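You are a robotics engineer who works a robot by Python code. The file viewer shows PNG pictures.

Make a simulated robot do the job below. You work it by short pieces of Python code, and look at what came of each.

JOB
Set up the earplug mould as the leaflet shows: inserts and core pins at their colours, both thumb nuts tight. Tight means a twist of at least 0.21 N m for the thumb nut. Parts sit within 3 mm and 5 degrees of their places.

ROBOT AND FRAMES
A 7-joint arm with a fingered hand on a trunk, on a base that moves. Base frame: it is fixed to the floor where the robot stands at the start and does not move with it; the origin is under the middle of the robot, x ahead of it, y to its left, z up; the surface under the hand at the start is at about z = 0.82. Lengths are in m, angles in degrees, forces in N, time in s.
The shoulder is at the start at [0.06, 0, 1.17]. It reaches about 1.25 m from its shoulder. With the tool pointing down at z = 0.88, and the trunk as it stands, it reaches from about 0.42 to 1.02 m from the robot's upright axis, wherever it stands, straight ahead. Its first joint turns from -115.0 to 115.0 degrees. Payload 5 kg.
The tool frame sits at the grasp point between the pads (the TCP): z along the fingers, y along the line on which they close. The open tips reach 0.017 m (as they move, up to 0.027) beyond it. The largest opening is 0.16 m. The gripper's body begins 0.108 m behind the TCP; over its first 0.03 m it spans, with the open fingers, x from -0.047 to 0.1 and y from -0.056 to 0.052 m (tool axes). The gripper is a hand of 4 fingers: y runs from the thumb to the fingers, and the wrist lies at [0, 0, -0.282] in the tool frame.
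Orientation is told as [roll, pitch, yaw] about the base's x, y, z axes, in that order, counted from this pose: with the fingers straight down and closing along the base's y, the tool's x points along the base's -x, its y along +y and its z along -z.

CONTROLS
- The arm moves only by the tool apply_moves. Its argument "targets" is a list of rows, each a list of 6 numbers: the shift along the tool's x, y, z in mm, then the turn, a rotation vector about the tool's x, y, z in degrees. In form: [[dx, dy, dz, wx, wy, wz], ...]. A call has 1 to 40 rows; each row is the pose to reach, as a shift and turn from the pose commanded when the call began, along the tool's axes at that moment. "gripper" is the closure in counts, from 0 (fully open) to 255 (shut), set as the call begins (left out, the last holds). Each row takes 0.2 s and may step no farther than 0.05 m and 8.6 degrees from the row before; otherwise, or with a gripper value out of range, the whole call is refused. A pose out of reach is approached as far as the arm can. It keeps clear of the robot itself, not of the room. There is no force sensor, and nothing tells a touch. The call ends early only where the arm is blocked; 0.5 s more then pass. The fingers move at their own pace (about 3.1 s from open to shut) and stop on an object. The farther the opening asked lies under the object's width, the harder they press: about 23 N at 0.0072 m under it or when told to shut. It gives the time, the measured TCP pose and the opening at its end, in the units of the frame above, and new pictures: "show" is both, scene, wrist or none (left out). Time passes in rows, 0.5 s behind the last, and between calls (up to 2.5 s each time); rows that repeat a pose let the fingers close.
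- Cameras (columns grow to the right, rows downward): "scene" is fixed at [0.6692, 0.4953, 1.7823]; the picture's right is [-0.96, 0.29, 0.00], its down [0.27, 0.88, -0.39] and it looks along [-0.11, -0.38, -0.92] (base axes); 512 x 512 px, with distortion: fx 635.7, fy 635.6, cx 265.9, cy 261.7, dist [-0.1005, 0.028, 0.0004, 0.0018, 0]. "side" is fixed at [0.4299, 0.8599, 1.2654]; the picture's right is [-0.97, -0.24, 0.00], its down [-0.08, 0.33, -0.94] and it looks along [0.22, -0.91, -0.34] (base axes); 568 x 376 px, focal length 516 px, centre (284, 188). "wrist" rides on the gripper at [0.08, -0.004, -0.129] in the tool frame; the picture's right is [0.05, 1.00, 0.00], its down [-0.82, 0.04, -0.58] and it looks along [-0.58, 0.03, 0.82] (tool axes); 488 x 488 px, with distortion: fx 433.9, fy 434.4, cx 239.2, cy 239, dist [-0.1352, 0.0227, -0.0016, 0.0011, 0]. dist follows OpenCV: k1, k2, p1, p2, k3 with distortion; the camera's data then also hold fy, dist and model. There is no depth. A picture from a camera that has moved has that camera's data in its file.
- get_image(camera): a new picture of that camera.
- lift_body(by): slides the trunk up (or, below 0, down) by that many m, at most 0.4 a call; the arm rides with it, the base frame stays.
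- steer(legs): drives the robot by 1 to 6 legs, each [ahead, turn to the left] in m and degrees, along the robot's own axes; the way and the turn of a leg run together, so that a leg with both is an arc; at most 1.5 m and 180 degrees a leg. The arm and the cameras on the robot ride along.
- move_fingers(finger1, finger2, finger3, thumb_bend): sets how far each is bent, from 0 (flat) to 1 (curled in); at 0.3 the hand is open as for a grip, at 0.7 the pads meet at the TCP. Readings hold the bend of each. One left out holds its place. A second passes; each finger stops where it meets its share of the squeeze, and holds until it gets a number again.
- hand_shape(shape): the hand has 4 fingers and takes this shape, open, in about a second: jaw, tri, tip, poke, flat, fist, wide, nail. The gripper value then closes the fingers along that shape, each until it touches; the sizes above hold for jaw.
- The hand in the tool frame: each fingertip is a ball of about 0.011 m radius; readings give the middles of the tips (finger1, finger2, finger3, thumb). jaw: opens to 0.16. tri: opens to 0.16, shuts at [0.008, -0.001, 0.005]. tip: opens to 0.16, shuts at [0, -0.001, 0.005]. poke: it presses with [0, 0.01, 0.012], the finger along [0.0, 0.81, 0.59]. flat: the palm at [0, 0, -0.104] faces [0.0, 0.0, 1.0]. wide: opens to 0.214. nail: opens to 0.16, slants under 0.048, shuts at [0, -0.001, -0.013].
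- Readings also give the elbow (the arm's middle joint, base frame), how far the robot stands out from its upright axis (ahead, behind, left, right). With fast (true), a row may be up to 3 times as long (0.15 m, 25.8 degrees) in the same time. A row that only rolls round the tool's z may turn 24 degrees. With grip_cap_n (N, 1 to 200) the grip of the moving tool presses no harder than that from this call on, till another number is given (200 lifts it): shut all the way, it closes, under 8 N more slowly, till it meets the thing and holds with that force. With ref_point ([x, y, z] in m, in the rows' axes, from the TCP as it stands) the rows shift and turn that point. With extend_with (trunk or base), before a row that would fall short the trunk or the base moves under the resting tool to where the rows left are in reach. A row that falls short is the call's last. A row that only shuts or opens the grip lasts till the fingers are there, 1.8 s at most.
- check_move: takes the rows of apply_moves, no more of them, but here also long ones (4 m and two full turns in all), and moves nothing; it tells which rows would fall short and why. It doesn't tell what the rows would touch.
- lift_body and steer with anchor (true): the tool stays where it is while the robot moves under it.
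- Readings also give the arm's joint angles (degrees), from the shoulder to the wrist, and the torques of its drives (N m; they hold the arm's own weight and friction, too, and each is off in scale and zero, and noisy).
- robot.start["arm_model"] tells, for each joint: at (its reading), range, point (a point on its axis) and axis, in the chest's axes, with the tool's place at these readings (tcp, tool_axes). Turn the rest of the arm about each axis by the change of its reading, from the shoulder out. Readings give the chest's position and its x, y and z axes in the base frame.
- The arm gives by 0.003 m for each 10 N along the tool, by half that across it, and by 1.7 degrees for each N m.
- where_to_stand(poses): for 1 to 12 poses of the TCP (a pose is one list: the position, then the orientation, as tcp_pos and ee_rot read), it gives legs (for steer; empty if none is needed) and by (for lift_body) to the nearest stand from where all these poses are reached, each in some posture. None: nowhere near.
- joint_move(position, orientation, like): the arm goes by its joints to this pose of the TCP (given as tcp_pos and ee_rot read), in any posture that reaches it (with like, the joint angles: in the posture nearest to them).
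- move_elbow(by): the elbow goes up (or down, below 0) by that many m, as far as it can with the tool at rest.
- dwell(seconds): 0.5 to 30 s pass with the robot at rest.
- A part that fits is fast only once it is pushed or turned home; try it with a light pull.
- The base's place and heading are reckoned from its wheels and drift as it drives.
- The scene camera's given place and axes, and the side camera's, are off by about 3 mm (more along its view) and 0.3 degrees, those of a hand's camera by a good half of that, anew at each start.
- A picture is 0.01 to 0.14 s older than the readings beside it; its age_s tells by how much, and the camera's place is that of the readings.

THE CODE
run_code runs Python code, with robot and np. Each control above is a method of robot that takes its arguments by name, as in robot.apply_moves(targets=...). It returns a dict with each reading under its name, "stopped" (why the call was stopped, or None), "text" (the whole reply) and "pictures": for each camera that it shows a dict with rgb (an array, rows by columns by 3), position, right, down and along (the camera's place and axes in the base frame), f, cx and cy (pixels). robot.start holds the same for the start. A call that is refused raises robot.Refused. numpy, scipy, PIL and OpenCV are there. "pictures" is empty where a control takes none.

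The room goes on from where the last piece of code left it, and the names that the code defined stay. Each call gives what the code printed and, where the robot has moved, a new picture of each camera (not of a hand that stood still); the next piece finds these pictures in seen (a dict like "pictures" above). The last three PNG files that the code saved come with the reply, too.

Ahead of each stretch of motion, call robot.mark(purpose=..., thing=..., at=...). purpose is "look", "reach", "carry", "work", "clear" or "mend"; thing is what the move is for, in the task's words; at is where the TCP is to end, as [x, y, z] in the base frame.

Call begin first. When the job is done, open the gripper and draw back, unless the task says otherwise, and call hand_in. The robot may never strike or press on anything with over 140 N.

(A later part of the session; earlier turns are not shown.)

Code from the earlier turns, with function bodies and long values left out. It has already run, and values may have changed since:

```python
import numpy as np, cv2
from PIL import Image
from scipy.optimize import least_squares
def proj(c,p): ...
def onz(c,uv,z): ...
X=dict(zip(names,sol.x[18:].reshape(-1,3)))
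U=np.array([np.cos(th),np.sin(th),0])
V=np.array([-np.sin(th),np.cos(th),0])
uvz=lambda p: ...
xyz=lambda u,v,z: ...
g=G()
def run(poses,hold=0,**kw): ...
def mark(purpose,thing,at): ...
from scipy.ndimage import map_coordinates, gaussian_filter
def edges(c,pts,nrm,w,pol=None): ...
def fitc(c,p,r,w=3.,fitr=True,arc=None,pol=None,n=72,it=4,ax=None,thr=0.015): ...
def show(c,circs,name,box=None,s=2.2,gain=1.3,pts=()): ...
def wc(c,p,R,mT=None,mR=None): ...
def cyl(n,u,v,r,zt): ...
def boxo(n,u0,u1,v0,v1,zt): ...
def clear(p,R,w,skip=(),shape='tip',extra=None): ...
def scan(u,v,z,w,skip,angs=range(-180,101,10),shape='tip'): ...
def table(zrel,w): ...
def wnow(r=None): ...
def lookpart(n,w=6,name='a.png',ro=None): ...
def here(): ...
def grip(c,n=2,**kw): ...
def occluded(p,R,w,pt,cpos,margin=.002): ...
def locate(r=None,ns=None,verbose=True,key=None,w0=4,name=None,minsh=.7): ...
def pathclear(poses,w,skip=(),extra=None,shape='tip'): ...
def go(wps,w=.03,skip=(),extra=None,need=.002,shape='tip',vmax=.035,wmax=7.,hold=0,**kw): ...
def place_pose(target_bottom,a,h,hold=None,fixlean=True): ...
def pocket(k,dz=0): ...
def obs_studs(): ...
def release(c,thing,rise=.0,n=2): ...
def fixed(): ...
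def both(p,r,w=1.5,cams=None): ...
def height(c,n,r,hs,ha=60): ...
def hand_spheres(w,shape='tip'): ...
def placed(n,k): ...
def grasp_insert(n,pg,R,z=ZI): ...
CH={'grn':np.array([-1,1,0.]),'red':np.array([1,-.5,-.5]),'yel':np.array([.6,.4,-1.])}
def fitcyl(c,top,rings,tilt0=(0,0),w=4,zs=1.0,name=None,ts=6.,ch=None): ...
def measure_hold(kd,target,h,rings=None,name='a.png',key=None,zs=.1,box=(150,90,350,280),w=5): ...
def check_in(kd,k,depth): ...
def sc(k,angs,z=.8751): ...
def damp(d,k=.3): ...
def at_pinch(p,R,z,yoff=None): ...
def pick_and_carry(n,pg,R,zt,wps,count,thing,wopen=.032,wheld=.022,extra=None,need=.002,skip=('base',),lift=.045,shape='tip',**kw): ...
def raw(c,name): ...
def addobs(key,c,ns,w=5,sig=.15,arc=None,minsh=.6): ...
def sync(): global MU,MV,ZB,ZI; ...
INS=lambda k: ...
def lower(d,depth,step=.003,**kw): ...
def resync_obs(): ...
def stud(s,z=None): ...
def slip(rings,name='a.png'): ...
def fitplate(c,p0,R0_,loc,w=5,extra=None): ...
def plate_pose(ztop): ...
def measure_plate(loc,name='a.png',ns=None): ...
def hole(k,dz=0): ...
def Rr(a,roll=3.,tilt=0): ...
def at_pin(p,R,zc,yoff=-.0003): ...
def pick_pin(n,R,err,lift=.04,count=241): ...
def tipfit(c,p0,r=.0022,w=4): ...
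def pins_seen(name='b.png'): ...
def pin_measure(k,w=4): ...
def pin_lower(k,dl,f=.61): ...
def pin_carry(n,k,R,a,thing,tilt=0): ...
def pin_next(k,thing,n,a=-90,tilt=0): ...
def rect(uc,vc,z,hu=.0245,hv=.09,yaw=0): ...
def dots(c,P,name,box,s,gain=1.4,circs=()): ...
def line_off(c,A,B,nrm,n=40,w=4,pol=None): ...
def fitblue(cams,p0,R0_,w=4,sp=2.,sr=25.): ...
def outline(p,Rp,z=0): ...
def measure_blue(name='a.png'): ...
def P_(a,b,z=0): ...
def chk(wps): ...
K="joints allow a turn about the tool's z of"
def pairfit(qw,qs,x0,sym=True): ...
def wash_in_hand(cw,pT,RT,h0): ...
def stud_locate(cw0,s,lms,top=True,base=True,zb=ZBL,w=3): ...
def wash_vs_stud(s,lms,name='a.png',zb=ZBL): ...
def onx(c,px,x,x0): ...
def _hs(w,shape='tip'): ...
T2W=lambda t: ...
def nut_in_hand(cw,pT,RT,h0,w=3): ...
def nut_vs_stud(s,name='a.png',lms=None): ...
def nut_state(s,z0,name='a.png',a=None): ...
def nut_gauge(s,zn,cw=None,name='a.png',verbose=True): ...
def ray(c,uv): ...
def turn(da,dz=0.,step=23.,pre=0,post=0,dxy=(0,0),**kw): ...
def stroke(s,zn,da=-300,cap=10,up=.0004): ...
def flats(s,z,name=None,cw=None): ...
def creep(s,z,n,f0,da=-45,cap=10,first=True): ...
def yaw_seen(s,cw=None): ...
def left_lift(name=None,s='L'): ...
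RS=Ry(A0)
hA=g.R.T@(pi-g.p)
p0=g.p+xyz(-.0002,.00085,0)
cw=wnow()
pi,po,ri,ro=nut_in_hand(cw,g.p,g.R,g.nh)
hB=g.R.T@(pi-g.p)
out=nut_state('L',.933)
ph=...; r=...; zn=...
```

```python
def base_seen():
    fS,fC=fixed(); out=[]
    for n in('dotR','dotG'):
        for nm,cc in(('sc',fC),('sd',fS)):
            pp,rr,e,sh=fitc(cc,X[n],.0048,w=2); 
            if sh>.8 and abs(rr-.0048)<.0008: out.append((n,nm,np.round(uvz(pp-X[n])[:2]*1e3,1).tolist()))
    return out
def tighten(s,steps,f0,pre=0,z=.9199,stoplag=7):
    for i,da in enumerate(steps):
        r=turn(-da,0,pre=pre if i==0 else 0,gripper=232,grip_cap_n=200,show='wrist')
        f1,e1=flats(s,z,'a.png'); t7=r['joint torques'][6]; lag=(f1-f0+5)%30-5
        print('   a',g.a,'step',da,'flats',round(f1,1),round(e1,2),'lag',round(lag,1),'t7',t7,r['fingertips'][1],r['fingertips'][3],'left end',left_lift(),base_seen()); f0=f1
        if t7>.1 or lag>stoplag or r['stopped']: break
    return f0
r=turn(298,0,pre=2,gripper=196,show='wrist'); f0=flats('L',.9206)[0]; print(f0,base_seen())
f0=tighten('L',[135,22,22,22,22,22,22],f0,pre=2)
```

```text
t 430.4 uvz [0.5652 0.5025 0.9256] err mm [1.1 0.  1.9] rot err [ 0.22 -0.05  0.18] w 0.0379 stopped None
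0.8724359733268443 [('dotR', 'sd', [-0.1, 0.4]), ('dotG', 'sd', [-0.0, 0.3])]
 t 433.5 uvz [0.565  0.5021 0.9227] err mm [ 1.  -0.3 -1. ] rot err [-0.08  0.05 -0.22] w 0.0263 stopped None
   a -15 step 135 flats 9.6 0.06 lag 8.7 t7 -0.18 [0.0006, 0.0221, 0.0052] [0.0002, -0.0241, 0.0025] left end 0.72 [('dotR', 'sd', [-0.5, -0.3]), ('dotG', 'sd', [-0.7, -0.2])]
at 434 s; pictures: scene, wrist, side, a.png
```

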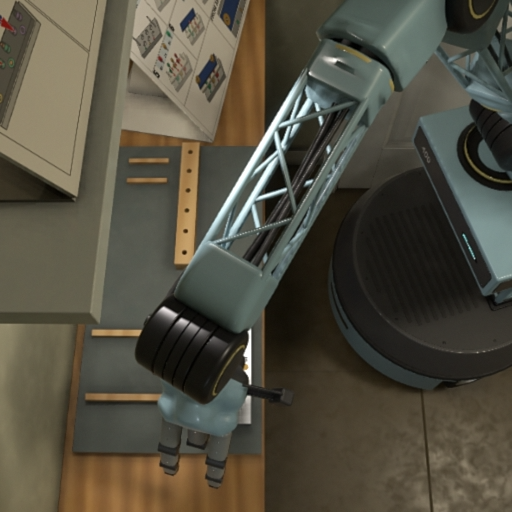

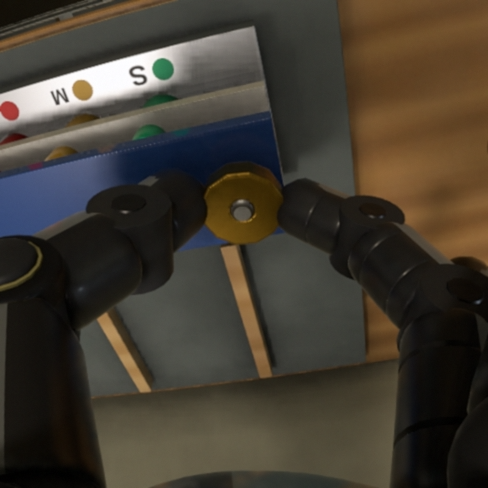

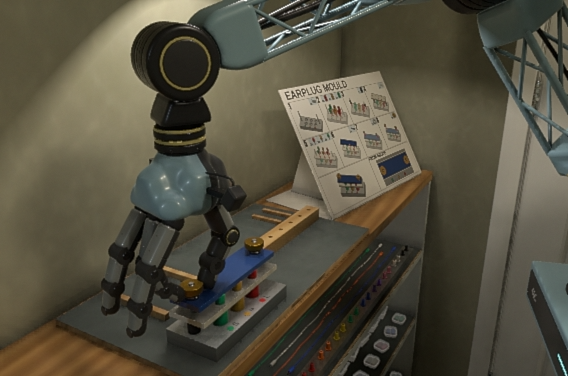

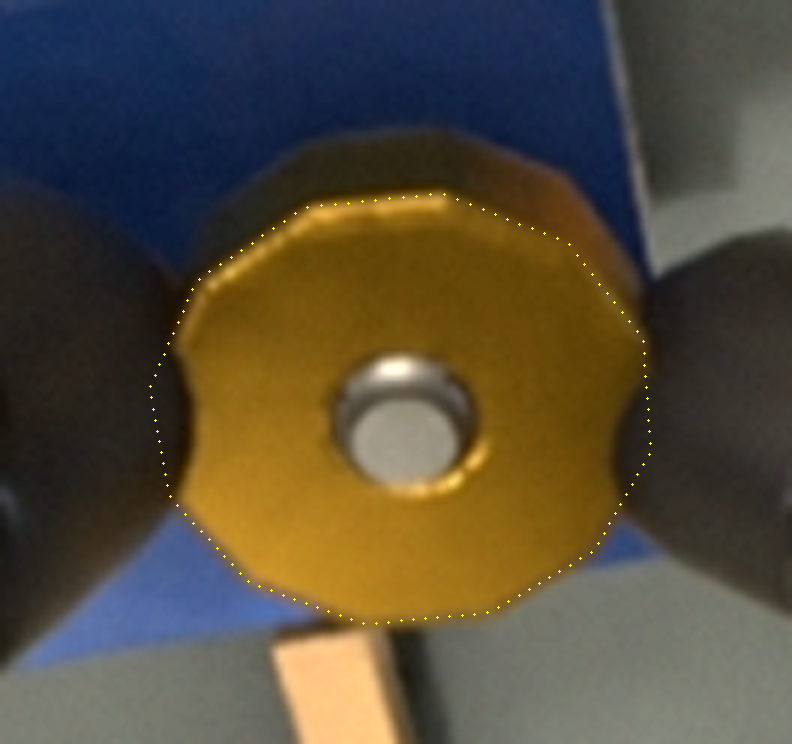

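```python
pT,RT,cw=locate(ns=['dotR','dotY','dotG']); nut_gauge('L',.9202,name=None)
f0=tighten('L',[22,22,22,22,22,22],f0)
```

```text
located by 2 ['dotG', 'dotY'] rms px 0.22 true-cmd mm [ 0.84 -0.11 -0.61] rot [-0.03  0.01 -0.17]
nut top: by rim 0.9200 (fit 0.11) by hole 0.9203 (r 4.52, 0.71) | flats in hand 9.8 deg | stud r 3.02 0.89 off [-0.2  0.3] | t7 -0.18
 t 434.1 uvz [0.5648 0.5018 0.9225] err mm [ 0.8 -0.6 -1.2] rot err [-0.14  0.02  0.18] w 0.0262 stopped None
   a -37 step 22 flats 9.8 0.04 lag 0.2 t7 -0.13 [0.0006, 0.0221, 0.0052] [0.0002, -0.0241, 0.0025] left end 0.46 [('dotR', 'sd', [-0.5, -0.2]), ('dotG', 'sd', [-0.8, -0.1])]
 t 434.8 uvz [0.5646 0.5018 0.9227] err mm [ 0.6 -0.6 -1. ] rot err [ 0.    0.   -0.12] w 0.0261 stopped None
   a -59 step 22 flats 11.0 0.04 lag 1.2 t7 -0.17 [-0.0002, 0.0211, 0.0052] [0.0002, -0.0241, 0.0025] left end 0.56 [('dotR', 'sd', [-0.4, -0.2]), ('dotG', 'sd', [-0.8, -0.1])]
 t 435.5 uvz [0.5639 0.5021 0.9224] err mm [-0.1 -0.3 -1.3] rot err [-0.1   0.01 -0.42] w 0.0261 stopped None
   a -81 step 22 flats 11.2 0.05 lag 0.3 t7 -0.15 [-0.0002, 0.0211, 0.0052] [0.0002, -0.0241, 0.0025] left end 0.64 [('dotR', 'sd', [-0.5, -0.2]), ('dotG', 'sd', [-0.7, -0.1])]
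 t 436.2 uvz [0.5643 0.502  0.9226] err mm [ 0.2 -0.4 -1.1] rot err [-0.04  0.14  0.08] w 0.0259 stopped None
   a -103 step 22 flats 13.7 0.04 lag 2.5 t7 -0.09 [-0.0002, 0.0211, 0.0052] [0.0002, -0.0241, 0.0025] left end 0.6 [('dotR', 'sd', [-0.6, -0.1]), ('dotG', 'sd', [-0.8, -0.0])]
 t 437.3 uvz [0.5642 0.502  0.9226] err mm [ 0.1 -0.5 -1.1] rot err [0.   0.   0.08] w 0.0258 stopped None
   a -125 step 22 flats 14.1 0.04 lag 0.4 t7 -0.31 [-0.0002, 0.0211, 0.0052] [0.0002, -0.0241, 0.0025] left end 0.42 [('dotR', 'sd', [-0.6, -0.1]), ('dotG', 'sd', [-0.7, -0.2])]
 t 437.9 uvz [0.5641 0.5021 0.9226] err mm [ 0.1 -0.4 -1.1] rot err [-0.06  0.19 -0.02] w 0.0259 stopped None
   a -147 step 22 flats 14.6 0.03 lag 0.5 t7 -0.22 [-0.0002, 0.0211, 0.0052] [0.0002, -0.0241, 0.0025] left end -0.27 [('dotR', 'sd', [-0.6, -0.0]), ('dotG', 'sd', [-0.7, -0.0])]
at 438 s; pictures: scene, wrist, side, a.png
```

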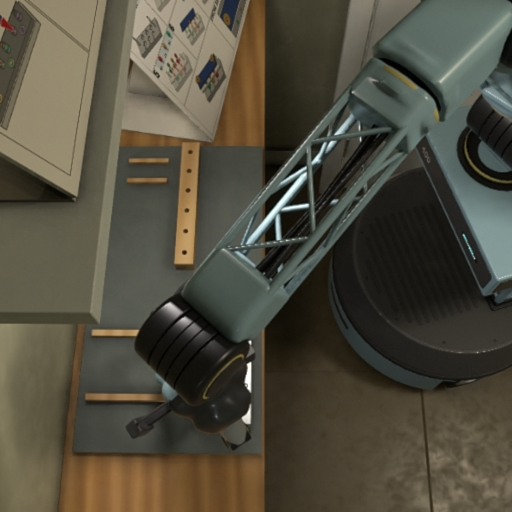

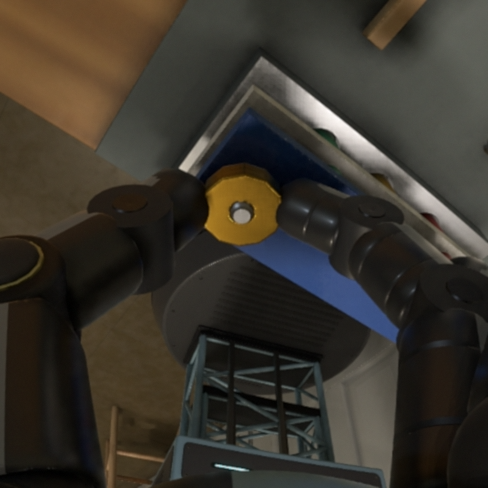

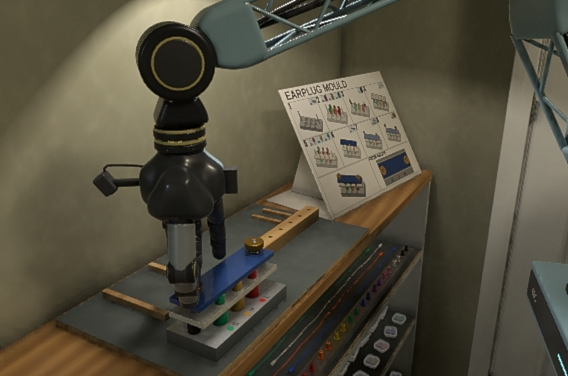

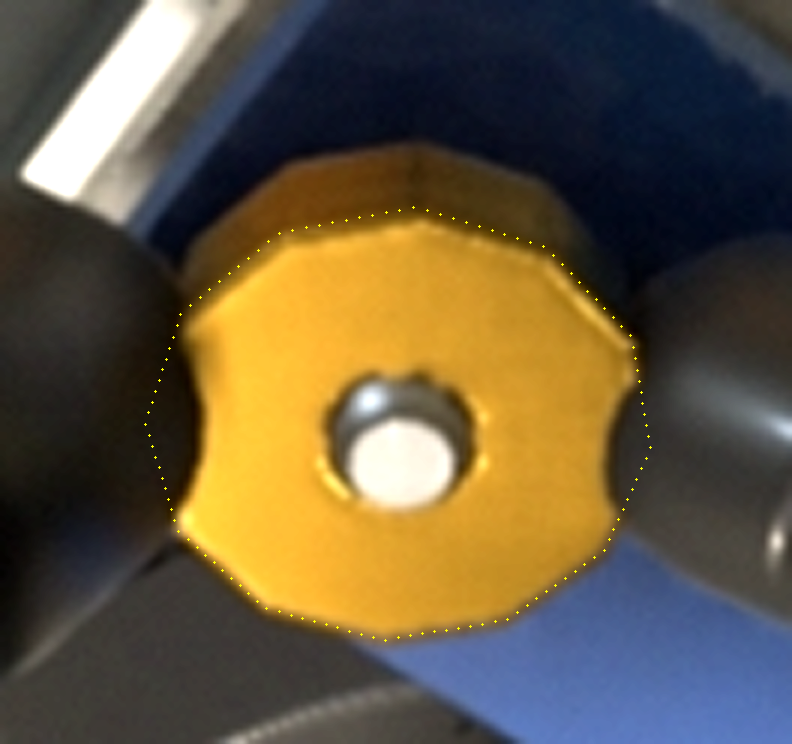

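```python
S0=robot.start['pictures']['side']['rgb']; C0_=robot.start['pictures']['scene']['rgb']
def edge_shift(c,rgb0,A,B,n_,n=24,w=2.5):
    c0=dict(c); c0={k:v for k,v in c0.items() if not k.startswith('_') and k!='img'}; c0['rgb']=rgb0
    o1,s1=line_off(c,A,B,n_,n=n,w=w); o0,s0=line_off(c0,A,B,n_,n=n,w=w); return round(float(np.median(o1-o0)),2),round(float(np.median(abs(o1-o0-np.median(o1-o0)))),2)
fS,fC=fixed()
ims=[]
for rgb in(S0,fS['rgb']):
    c=dict(fS); c['rgb']=rgb; ims.append(show(c,[(X[n],.0048) for n in('dotG','dotY','dotR')],None,(160,275,295,365),7,1.7))
Image.fromarray(np.vstack(ims)).save('b.png')
f0=tighten('L',[22,22],f0,z=.9195)
```

```text
 t 438.7 uvz [0.5641 0.5022 0.9226] err mm [ 0.1 -0.3 -1.1] rot err [-0.08  0.21 -0.02] w 0.0258 stopped None
   a -169 step 22 flats -14.8 0.05 lag 0.6 t7 -0.14 [-0.0002, 0.0211, 0.0052] [0.0002, -0.0241, 0.0025] left end -0.22 [('dotR', 'sd', [-0.7, 0.0]), ('dotG', 'sd', [-0.6, -0.1])]
 t 439.3 uvz [0.5643 0.5021 0.9226] err mm [ 0.3 -0.3 -1.1] rot err [-0.04  0.36 -0.02] w 0.0253 stopped None
   a -191 step 22 flats -13.8 0.07 lag 1.0 t7 -0.17 [-0.0002, 0.0211, 0.0052] [-0.0002, -0.0226, 0.0026] left end 0.04 [('dotR', 'sd', [-0.5, 0.0]), ('dotG', 'sd', [-0.7, -0.1])]
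at 439 s; pictures: scene, wrist, side, b.png, a.png
```

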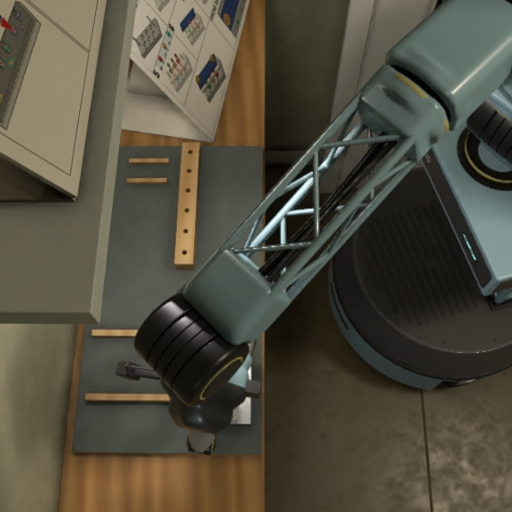

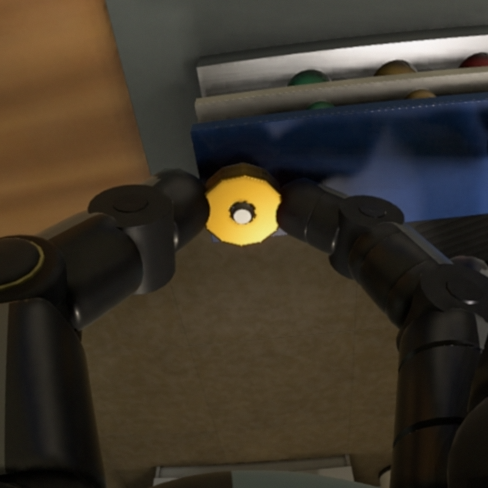

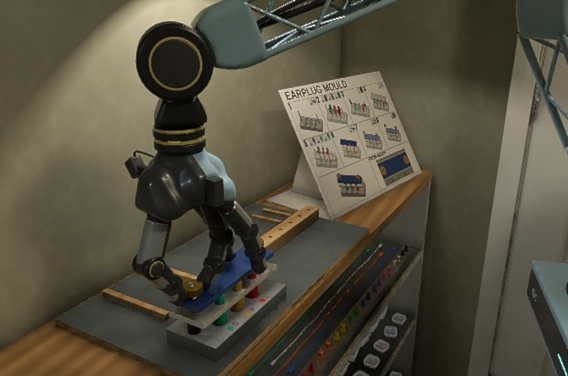

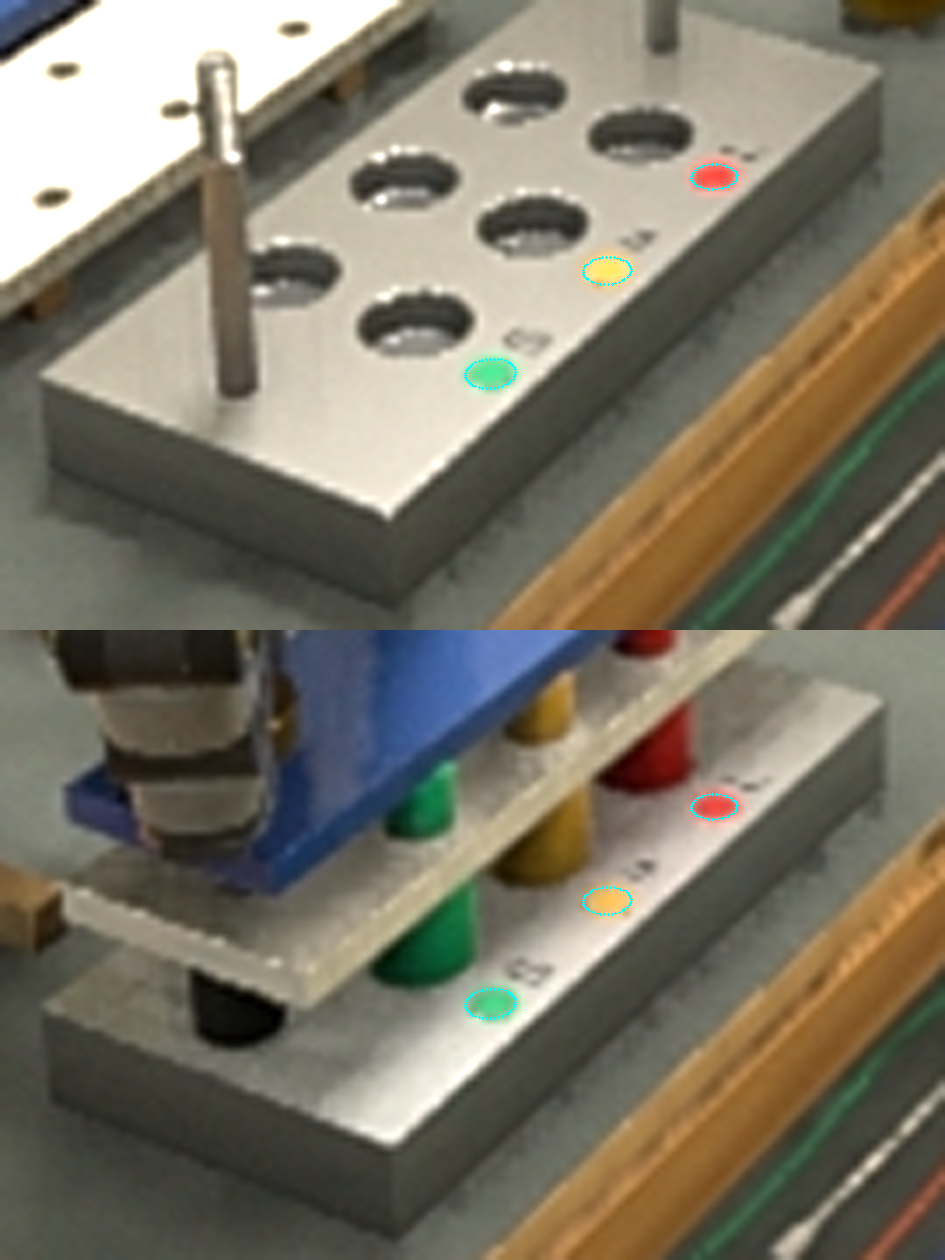

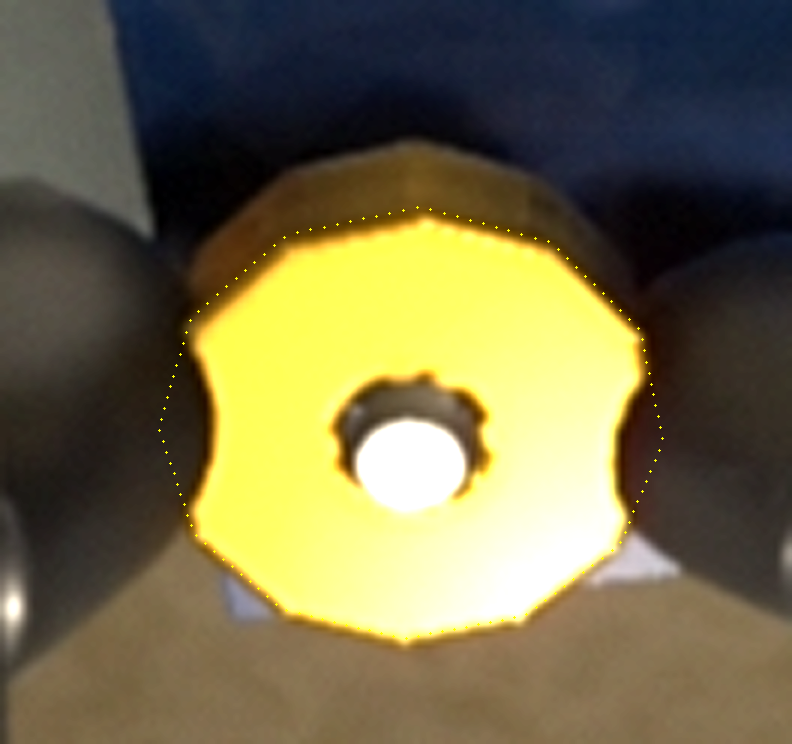

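```python
back=round(111-g.a+((f0-(111-g.a))+15)%30-15)
r=turn(back,0,pre=2,gripper=196,dxy=(-.0005,0),show='wrist'); f0=flats('L',.9195)[0]; print(g.a,f0,'left end',left_lift('b.png'),base_seen(),r['joint torques'])
nut_gauge('L',.9195,name=None); nut_state('L',.9195,name='c.png')
```

```text
t 445.0 uvz [0.5635 0.5026 0.923 ] err mm [ 0.   0.2 -0.7] rot err [ 0.16 -0.16 -0.22] w 0.0384 stopped None
125 -0.047991398616048286 left end 0.19 [('dotR', 'sd', [-0.5, -0.1]), ('dotG', 'sd', [-0.7, -0.2])] [-0.25, -34.46, 7.91, -12.44, -0.19, -0.28, -0.16]
nut top: by rim 0.9208 (fit 0.28) by hole 0.9223 (r 4.47, 0.65) | flats in hand 1.9 deg | stud r 4.00 0.65 off [ 0.4 -1.7] | t7 -0.16
nut top z (far rim, near foot) [0.9194 0.9198] | hole in hand [ 0.  -0.4  3.7] 0.57 | TCP z cmd 0.9237 read 0.923 | torques [-0.25, -34.46, 7.91, -12.44, -0.19, -0.28, -0.16]
at 445 s; pictures: scene, wrist, side, b.png, c.png
```

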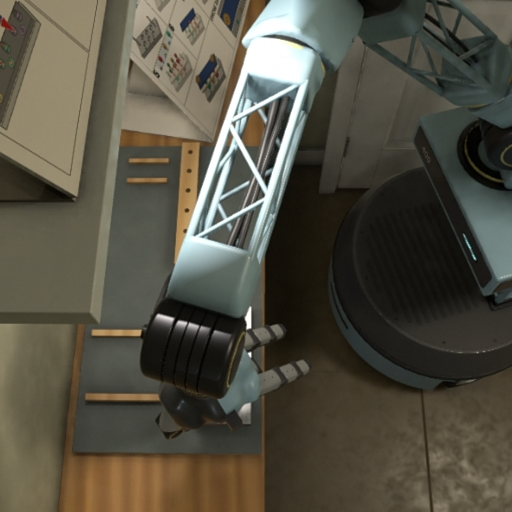

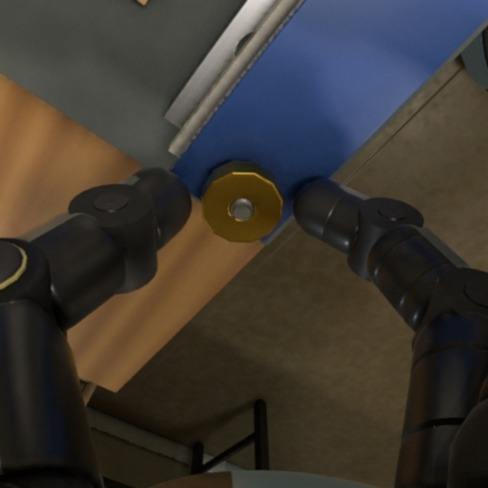

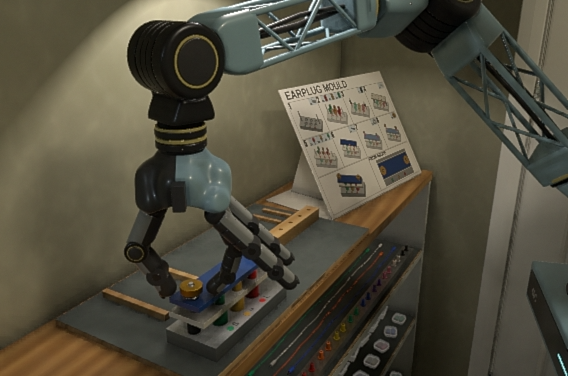

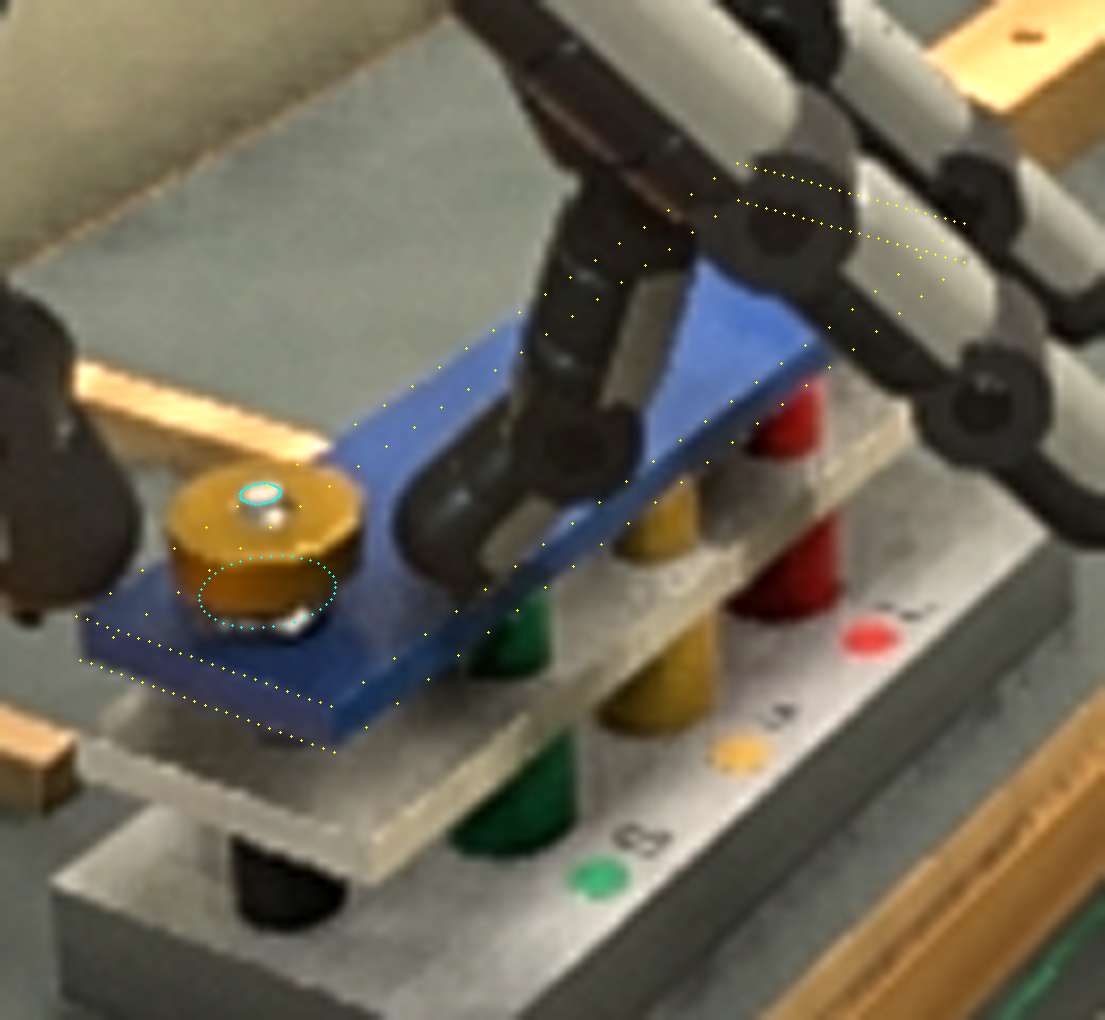

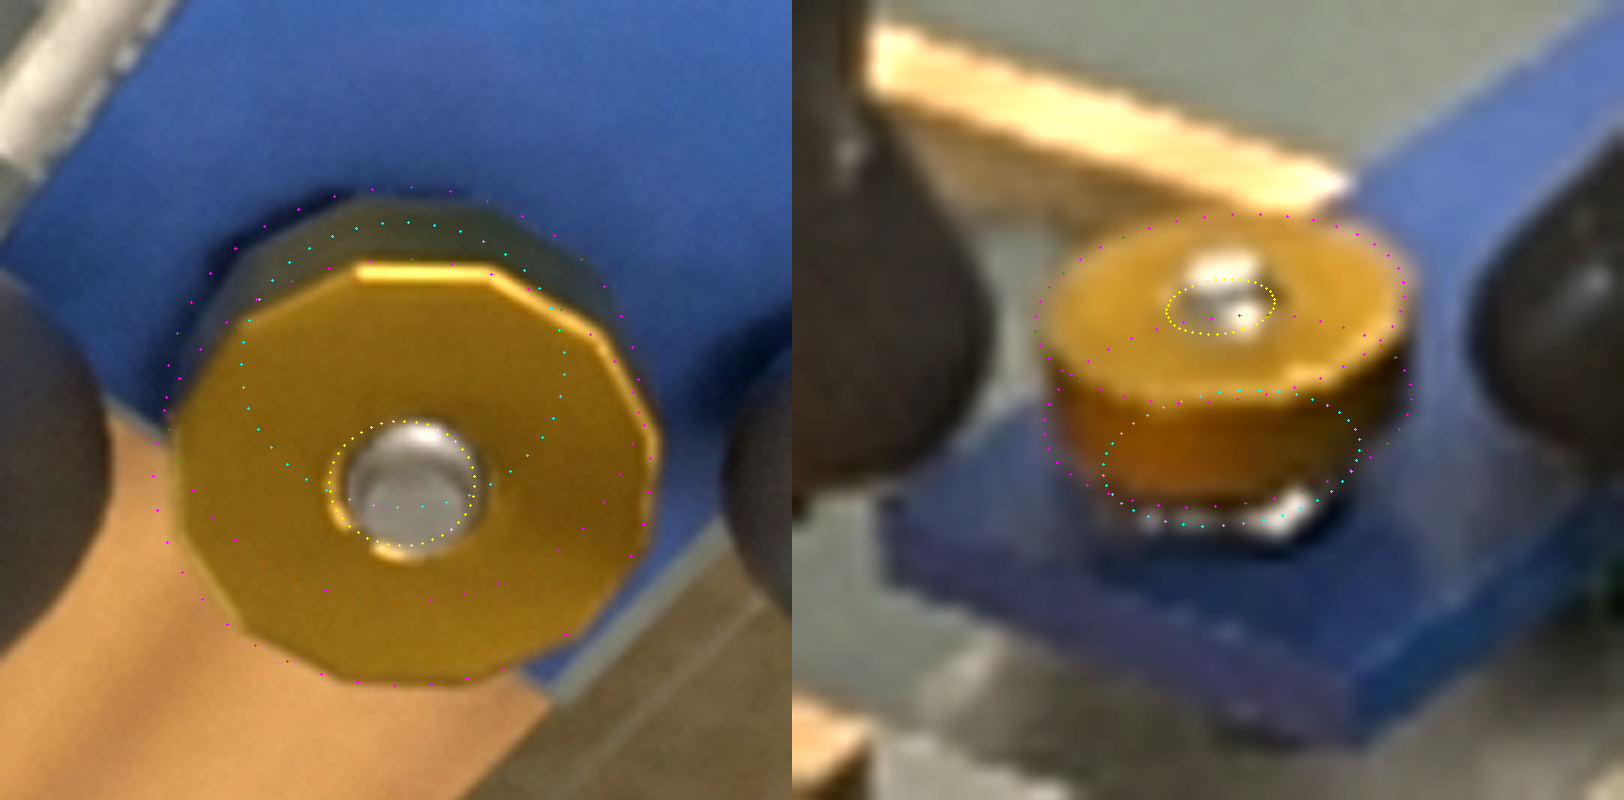

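```python
def base_pose():
    fS,fC=fixed(); out={}
    for n in('dotR','dotG'):
        best=None
        for w in(6,2):
            pp,rr,e,sh=fitc(fS,g.dots.get(n,X[n]) if best is None else best,.0048,w=w,fitr=False,pol=-CH['red' if n=='dotR' else 'grn']); best=pp
        if sh>.6: g.dots[n]=pp
        out[n]=np.round(uvz(pp-X[n])[:2]*1e3,1).tolist()+[round(sh,1)]
    return out
g.dots={}; print(base_pose()); g.tq=[]
def tighten(s,steps,f0,pre=0,z=.9192,stoplag=3.5,stopt=.03,cap=200):
    b0=base_pose()
    for i,da in enumerate(steps):
        r=turn(-da,0,pre=pre if i==0 else 0,gripper=232,grip_cap_n=cap,show='wrist')
        f1,e1=flats(s,z,'a.png'); t7=r['joint torques'][6]; lag=(f1-f0+5)%30-5; b=base_pose()
        mv=max(np.hypot(b[n][0]-b0[n][0],b[n][1]-b0[n][1]) for n in b if b[n][2]>.6) if any(b[n][2]>.6 for n in b) else 0
        print('   a',g.a,'step',da,'flats',round(f1,1),round(e1,2),'lag',round(lag,1),'t7',t7,r['fingertips'][1],r['fingertips'][3],'left end',left_lift(),b); f0=f1; g.tq.append((s,g.a,da,lag,t7))
        if t7>stopt or (lag>stoplag and not(i==0 and pre)) or mv>1.5 or r['stopped']: break
    return f0
f0=tighten('L',[22]*8,f0,pre=2)
```

```text
{'dotR': [-0.5, -0.3, 1.0], 'dotG': [-1.0, -0.7, 0.8]}
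 t 446.8 uvz [0.5634 0.5021 0.9233] err mm [-0.1 -0.3 -0.4] rot err [0.   0.   0.18] w 0.0254 stopped None
   a 103 step 22 flats 15.0 0.62 lag 15.0 t7 0.05 [0.0002, 0.0216, 0.0043] [0.0004, -0.0224, 0.0033] left end 0.25 {'dotR': [-0.9, -1.5, 0.6], 'dotG': [-0.9, -0.7, 0.8]}
at 447 s; pictures: scene, wrist, side, a.png
```

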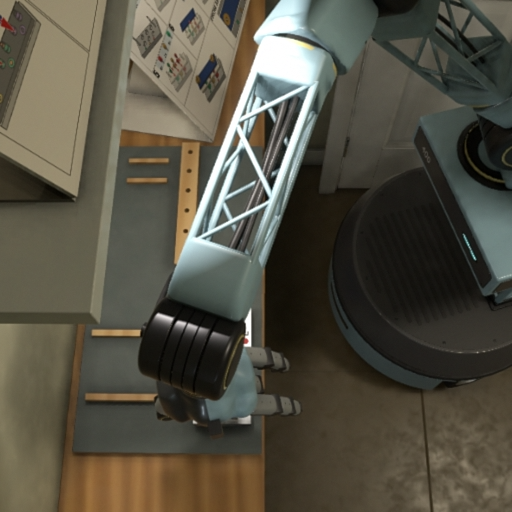

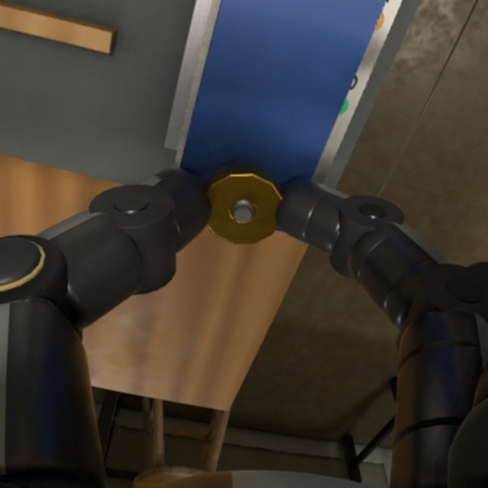

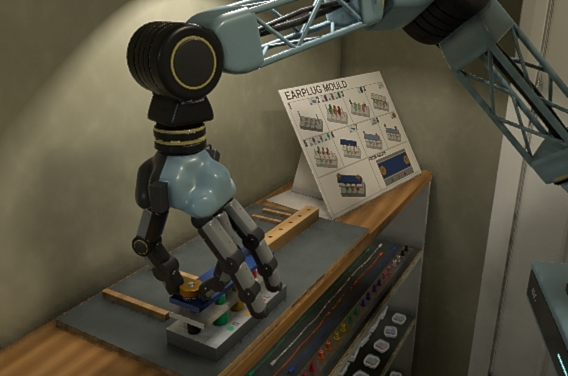

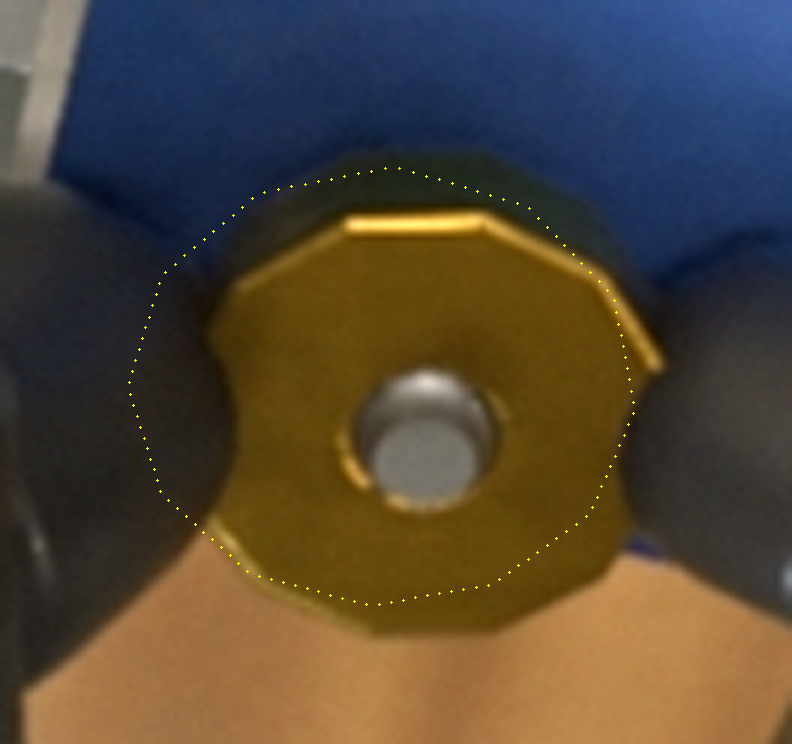

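```python
def flats(s,z,name=None,cw=None):
    cw=wc(wnow() if cw is None else cw,g.p,g.R); c0=stud(s,z)
    dn=uvz(cw['position']-c0); an=np.arctan2(dn[1],dn[0]); aa=np.r_[an+np.radians(np.arange(-50,51,2.)),an+np.pi+np.radians(np.arange(-50,51,2.))]
    im=cv2.GaussianBlur(np.sqrt(cw['rgb'].astype(np.float32)/255),(0,0),.6); gx=cv2.Sobel(im,cv2.CV_32F,1,0); gy=cv2.Sobel(im,cv2.CV_32F,0,1); G=np.sqrt((gx**2+gy**2).sum(2)); G=np.sqrt(G)
    def pts(x,aa=aa):
        rr=(.0145+x[3]*1e-3)/np.cos(((aa-np.radians(x[2]+g.a)+np.pi/12)%(np.pi/6))-np.pi/12)
        return c0+xyz(x[0]*1e-3,x[1]*1e-3,0)+rr[:,None]*(np.cos(aa)[:,None]*U+np.sin(aa)[:,None]*V)
    def sc(x): q=proj(cw,pts(x)); return -map_coordinates(G,[q[:,1],q[:,0]],order=1).mean()
    cand=sorted((sc((du,dv,ph,0)),du,dv,ph) for du in np.arange(-2.4,2.5,.4) for dv in np.arange(-2.4,2.5,.4) for ph in range(-15,15,5))
    from scipy.optimize import minimize
    best=min((minimize(sc,[c_[1],c_[2],c_[3],0],method='Nelder-Mead',options=dict(initial_simplex=np.array([c_[1],c_[2],c_[3],0])+np.vstack([np.zeros(4),np.diag([.2,.2,2,.15])]),xatol=.01,fatol=1e-5)) for c_ in cand[:5]),key=lambda o:o.fun)
    x=best.x
    # refine the turn from edge points
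    q=proj(cw,pts(x)); nr=q-proj(cw,c0+xyz(x[0]*1e-3,x[1]*1e-3,0)); nr/=np.linalg.norm(nr,axis=1)[:,None]; o,st_=edges(cw,q,nr,1.25); P0=np.array([onz(cw,e,z) for e in q+o[:,None]*nr])-c0
    def f(y):
        pu,pv=P0@U-y[0]*1e-3,P0@V-y[1]*1e-3; a_=np.arctan2(pv,pu)
        return (np.hypot(pu,pv)*np.cos(((a_-np.radians(y[2]+g.a)+np.pi/12)%(np.pi/6))-np.pi/12)-.0145)*1e3-y[3]
    so=least_squares(f,x,loss='cauchy',f_scale=.08); x=so.x; g.nutc=x[:2]
    if name: q=proj(cw,c0); dots(cw,pts(x,np.radians(np.arange(0,360,3.))),name,(q[0]-66,q[1]-70,q[0]+66,q[1]+54),6,1.8)
    return (x[2]+15)%30-15,np.median(abs(so.fun))
f0,e1=flats('L',.9192,'a.png'); print(f0,e1,g.nutc)
print([ (q['time_s'],q['joint torques'][6]) for _,_,q in g.log[-60:]])
t7s=np.array([q['joint torques'][6] for _,_,q in g.log[:-1]]); print(t7s.mean(),t7s.std(),len(t7s))
```

```text
5.316075495203208 0.020180133993390817 [-1.4714  0.597 ]
[(284.2, -0.18), (285.1, -0.15), (289.3, -0.03), (291.0, -0.08), (292.7, -0.17), (294.6, -0.18), (296.0, -0.2), (296.6, -0.09), (297.5, -0.19), (298.2, -0.1), (300.1, -0.08), (302.8, -0.1), (307.9, -0.12), (313.0, -0.16), (318.3, -0.22), (323.1, -0.08), (328.3, -0.19), (333.5, 0.0), (338.7, -0.17), (341.1, -0.36), (342.3, -0.19), (343.5, -0.23), (344.8, -0.26), (346.0, -0.14), (353.9, -0.08), (355.9, -0.11), (357.3, -0.11), (358.6, -0.16), (359.9, -0.04), (361.2, -0.18), (362.2, -0.04), (365.5, -0.1), (373.1, -0.13), (376.6, -0.14), (378.3, -0.22), (382.3, -0.2), (383.6, -0.14), (385.3, -0.01), (390.2, -0.15), (391.7, -0.19), (392.8, -0.03), (396.5, -0.07), (401.0, -0.05), (405.7, -0.13), (410.7, -0.13), (415.6, -0.17), (420.6, -0.25), (425.4, -0.12), (430.4, -0.08), (433.5, -0.18), (434.1, -0.13), (434.8, -0.17), (435.5, -0.15), (436.2, -0.09), (437.3, -0.31), (437.9, -0.22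), (438.7, -0.14), (439.3, -0.17), (445.0, -0.16), (446.8, 0.05)]
-0.14472826086956522 0.0658054780428931 184
at 447 s; pictures: a.png
```

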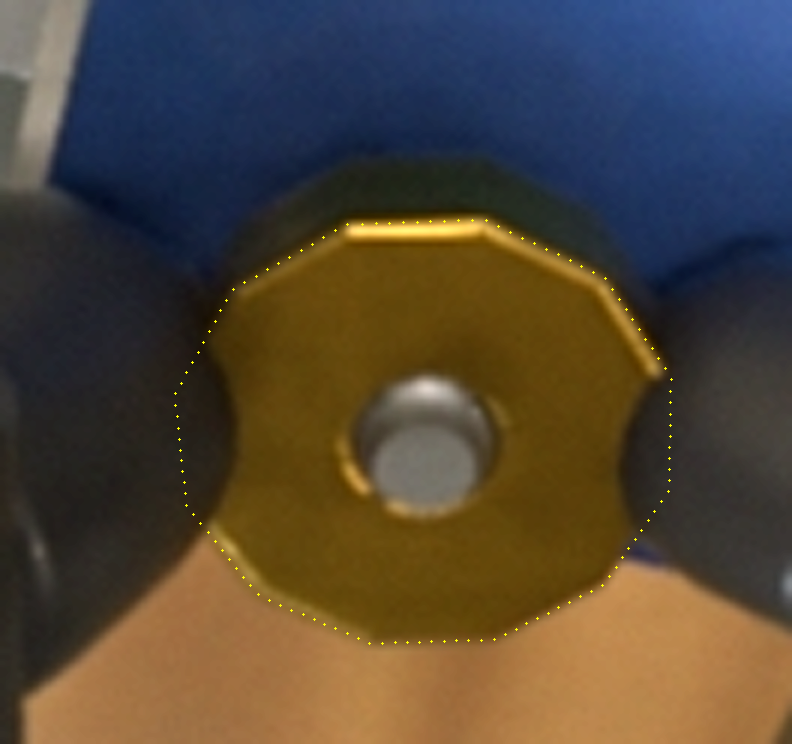

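```python
print(yaw_seen('L'))
for i in range(3):
    f0=tighten('L',[10],f0); print('   plate yaw',yaw_seen('L'))
    if g.tq[-1][4]>.22 or g.tq[-1][3]>7.5: break
```

```text
[(0.41, 27, 0.05), (0.25, 18, 0.02)]
 t 447.4 uvz [0.5635 0.5021 0.9234] err mm [-0.  -0.3 -0.3] rot err [0.02 0.1  0.28] w 0.0251 stopped None
   a 93 step 10 flats 5.9 0.07 lag 0.6 t7 0.02 [0.0002, 0.0216, 0.0043] [0.0004, -0.0224, 0.0033] left end -0.04 {'dotR': [-0.9, 0.4, 0.7], 'dotG': [-0.1, -0.0, 0.8]}
   plate yaw [(0.77, 23, 0.07), (0.93, 19, 0.05)]
 t 447.9 uvz [0.5634 0.5021 0.9233] err mm [-0.1 -0.3 -0.4] rot err [0.08 0.18 0.48] w 0.0249 stopped None
   a 83 step 10 flats 5.8 0.05 lag -0.1 t7 0.07 [0.0002, 0.0216, 0.0043] [0.0004, -0.0224, 0.0033] left end 0.07 {'dotR': [-0.8, 0.4, 0.0], 'dotG': [-0.2, 0.1, 0.0]}
   plate yaw [(0.44, 20, 0.08), (1.03, 21, 0.06)]
 t 448.5 uvz [0.5633 0.5023 0.9234] err mm [-0.2 -0.1 -0.3] rot err [0.   0.   0.28] w 0.0247 stopped None
   a 73 step 10 flats 7.3 0.06 lag 1.5 t7 0.21 [0.0002, 0.0216, 0.0043] [-0.0001, -0.0228, 0.0037] left end -0.01 {'dotR': [-1.4, -1.4, 0.6], 'dotG': [-1.0, -0.6, 0.8]}
   plate yaw [(0.47, 19, 0.01), (0.48, 25, 0.01)]
at 448 s; pictures: scene, wrist, side, a.png
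```

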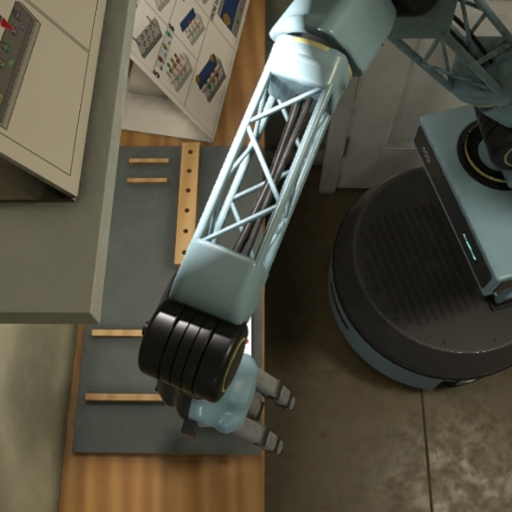

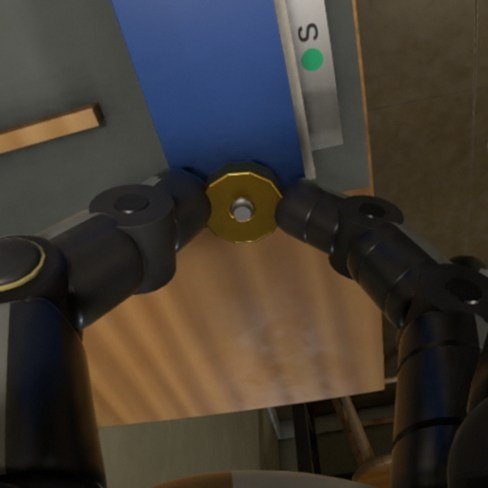

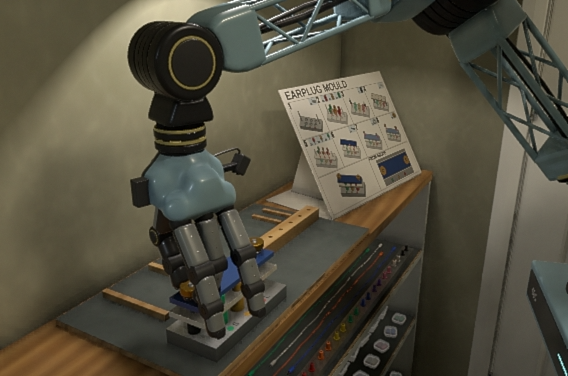

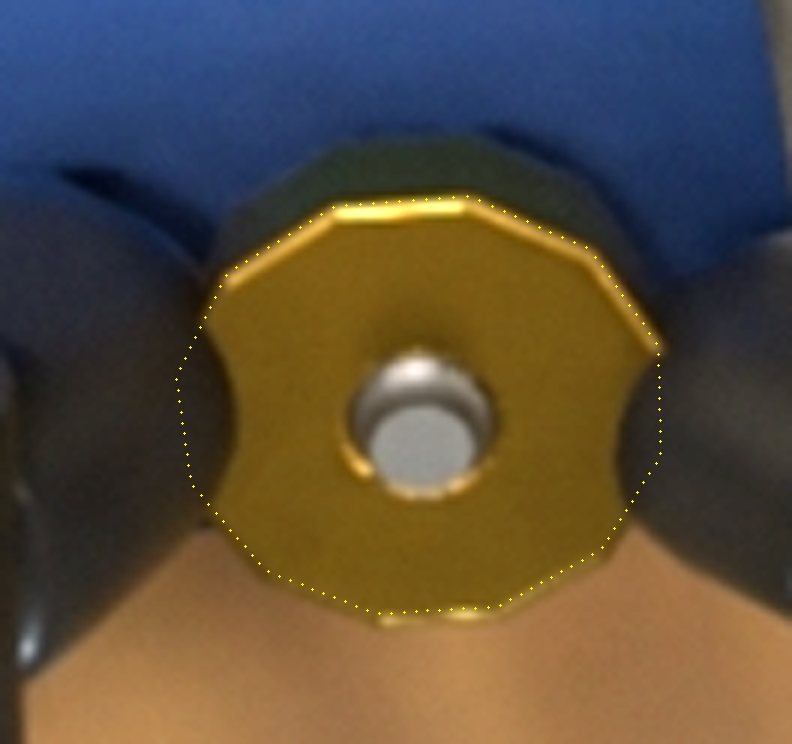

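```python
for i in range(2):
    f0=tighten('L',[10],f0); print('   plate yaw',yaw_seen('L'))
    if g.tq[-1][4]>.33 or g.tq[-1][3]>7.5: break
print([(x[1],round(x[3],1),round(x[4]+.145,2)) for x in g.tq])
```

```text
t 449.1 uvz [0.5633 0.5021 0.9234] err mm [-0.2 -0.3 -0.3] rot err [-0.    0.14  0.28] w 0.0247 stopped None
   a 63 step 10 flats 8.5 0.06 lag 1.2 t7 0.06 [0.0002, 0.0216, 0.0043] [-0.0001, -0.0228, 0.0037] left end 0.08 {'dotR': [-0.7, -0.2, 1.0], 'dotG': [-0.9, -0.5, 0.9]}
   plate yaw [(0.94, 19, 0.04), (1.03, 30, 0.02)]
 t 449.6 uvz [0.5634 0.502  0.9234] err mm [-0.1 -0.4 -0.3] rot err [0.06 0.42 0.18] w 0.0247 stopped None
   a 53 step 10 flats 10.1 0.03 lag 1.5 t7 0.05 [0.0002, 0.0216, 0.0043] [-0.0001, -0.0228, 0.0037] left end 0.54 {'dotR': [-0.8, -0.3, 1.0], 'dotG': [-1.0, -0.6, 0.7]}
   plate yaw [(0.79, 20, 0.05), (0.93, 35, 0.05)]
[(103, np.float64(15.0), 0.2), (93, np.float64(0.6), 0.16), (83, np.float64(-0.1), 0.21), (73, np.float64(1.5), 0.35), (63, np.float64(1.2), 0.2), (53, np.float64(1.5), 0.2)]
at 450 s; pictures: scene, wrist, side, a.png
```

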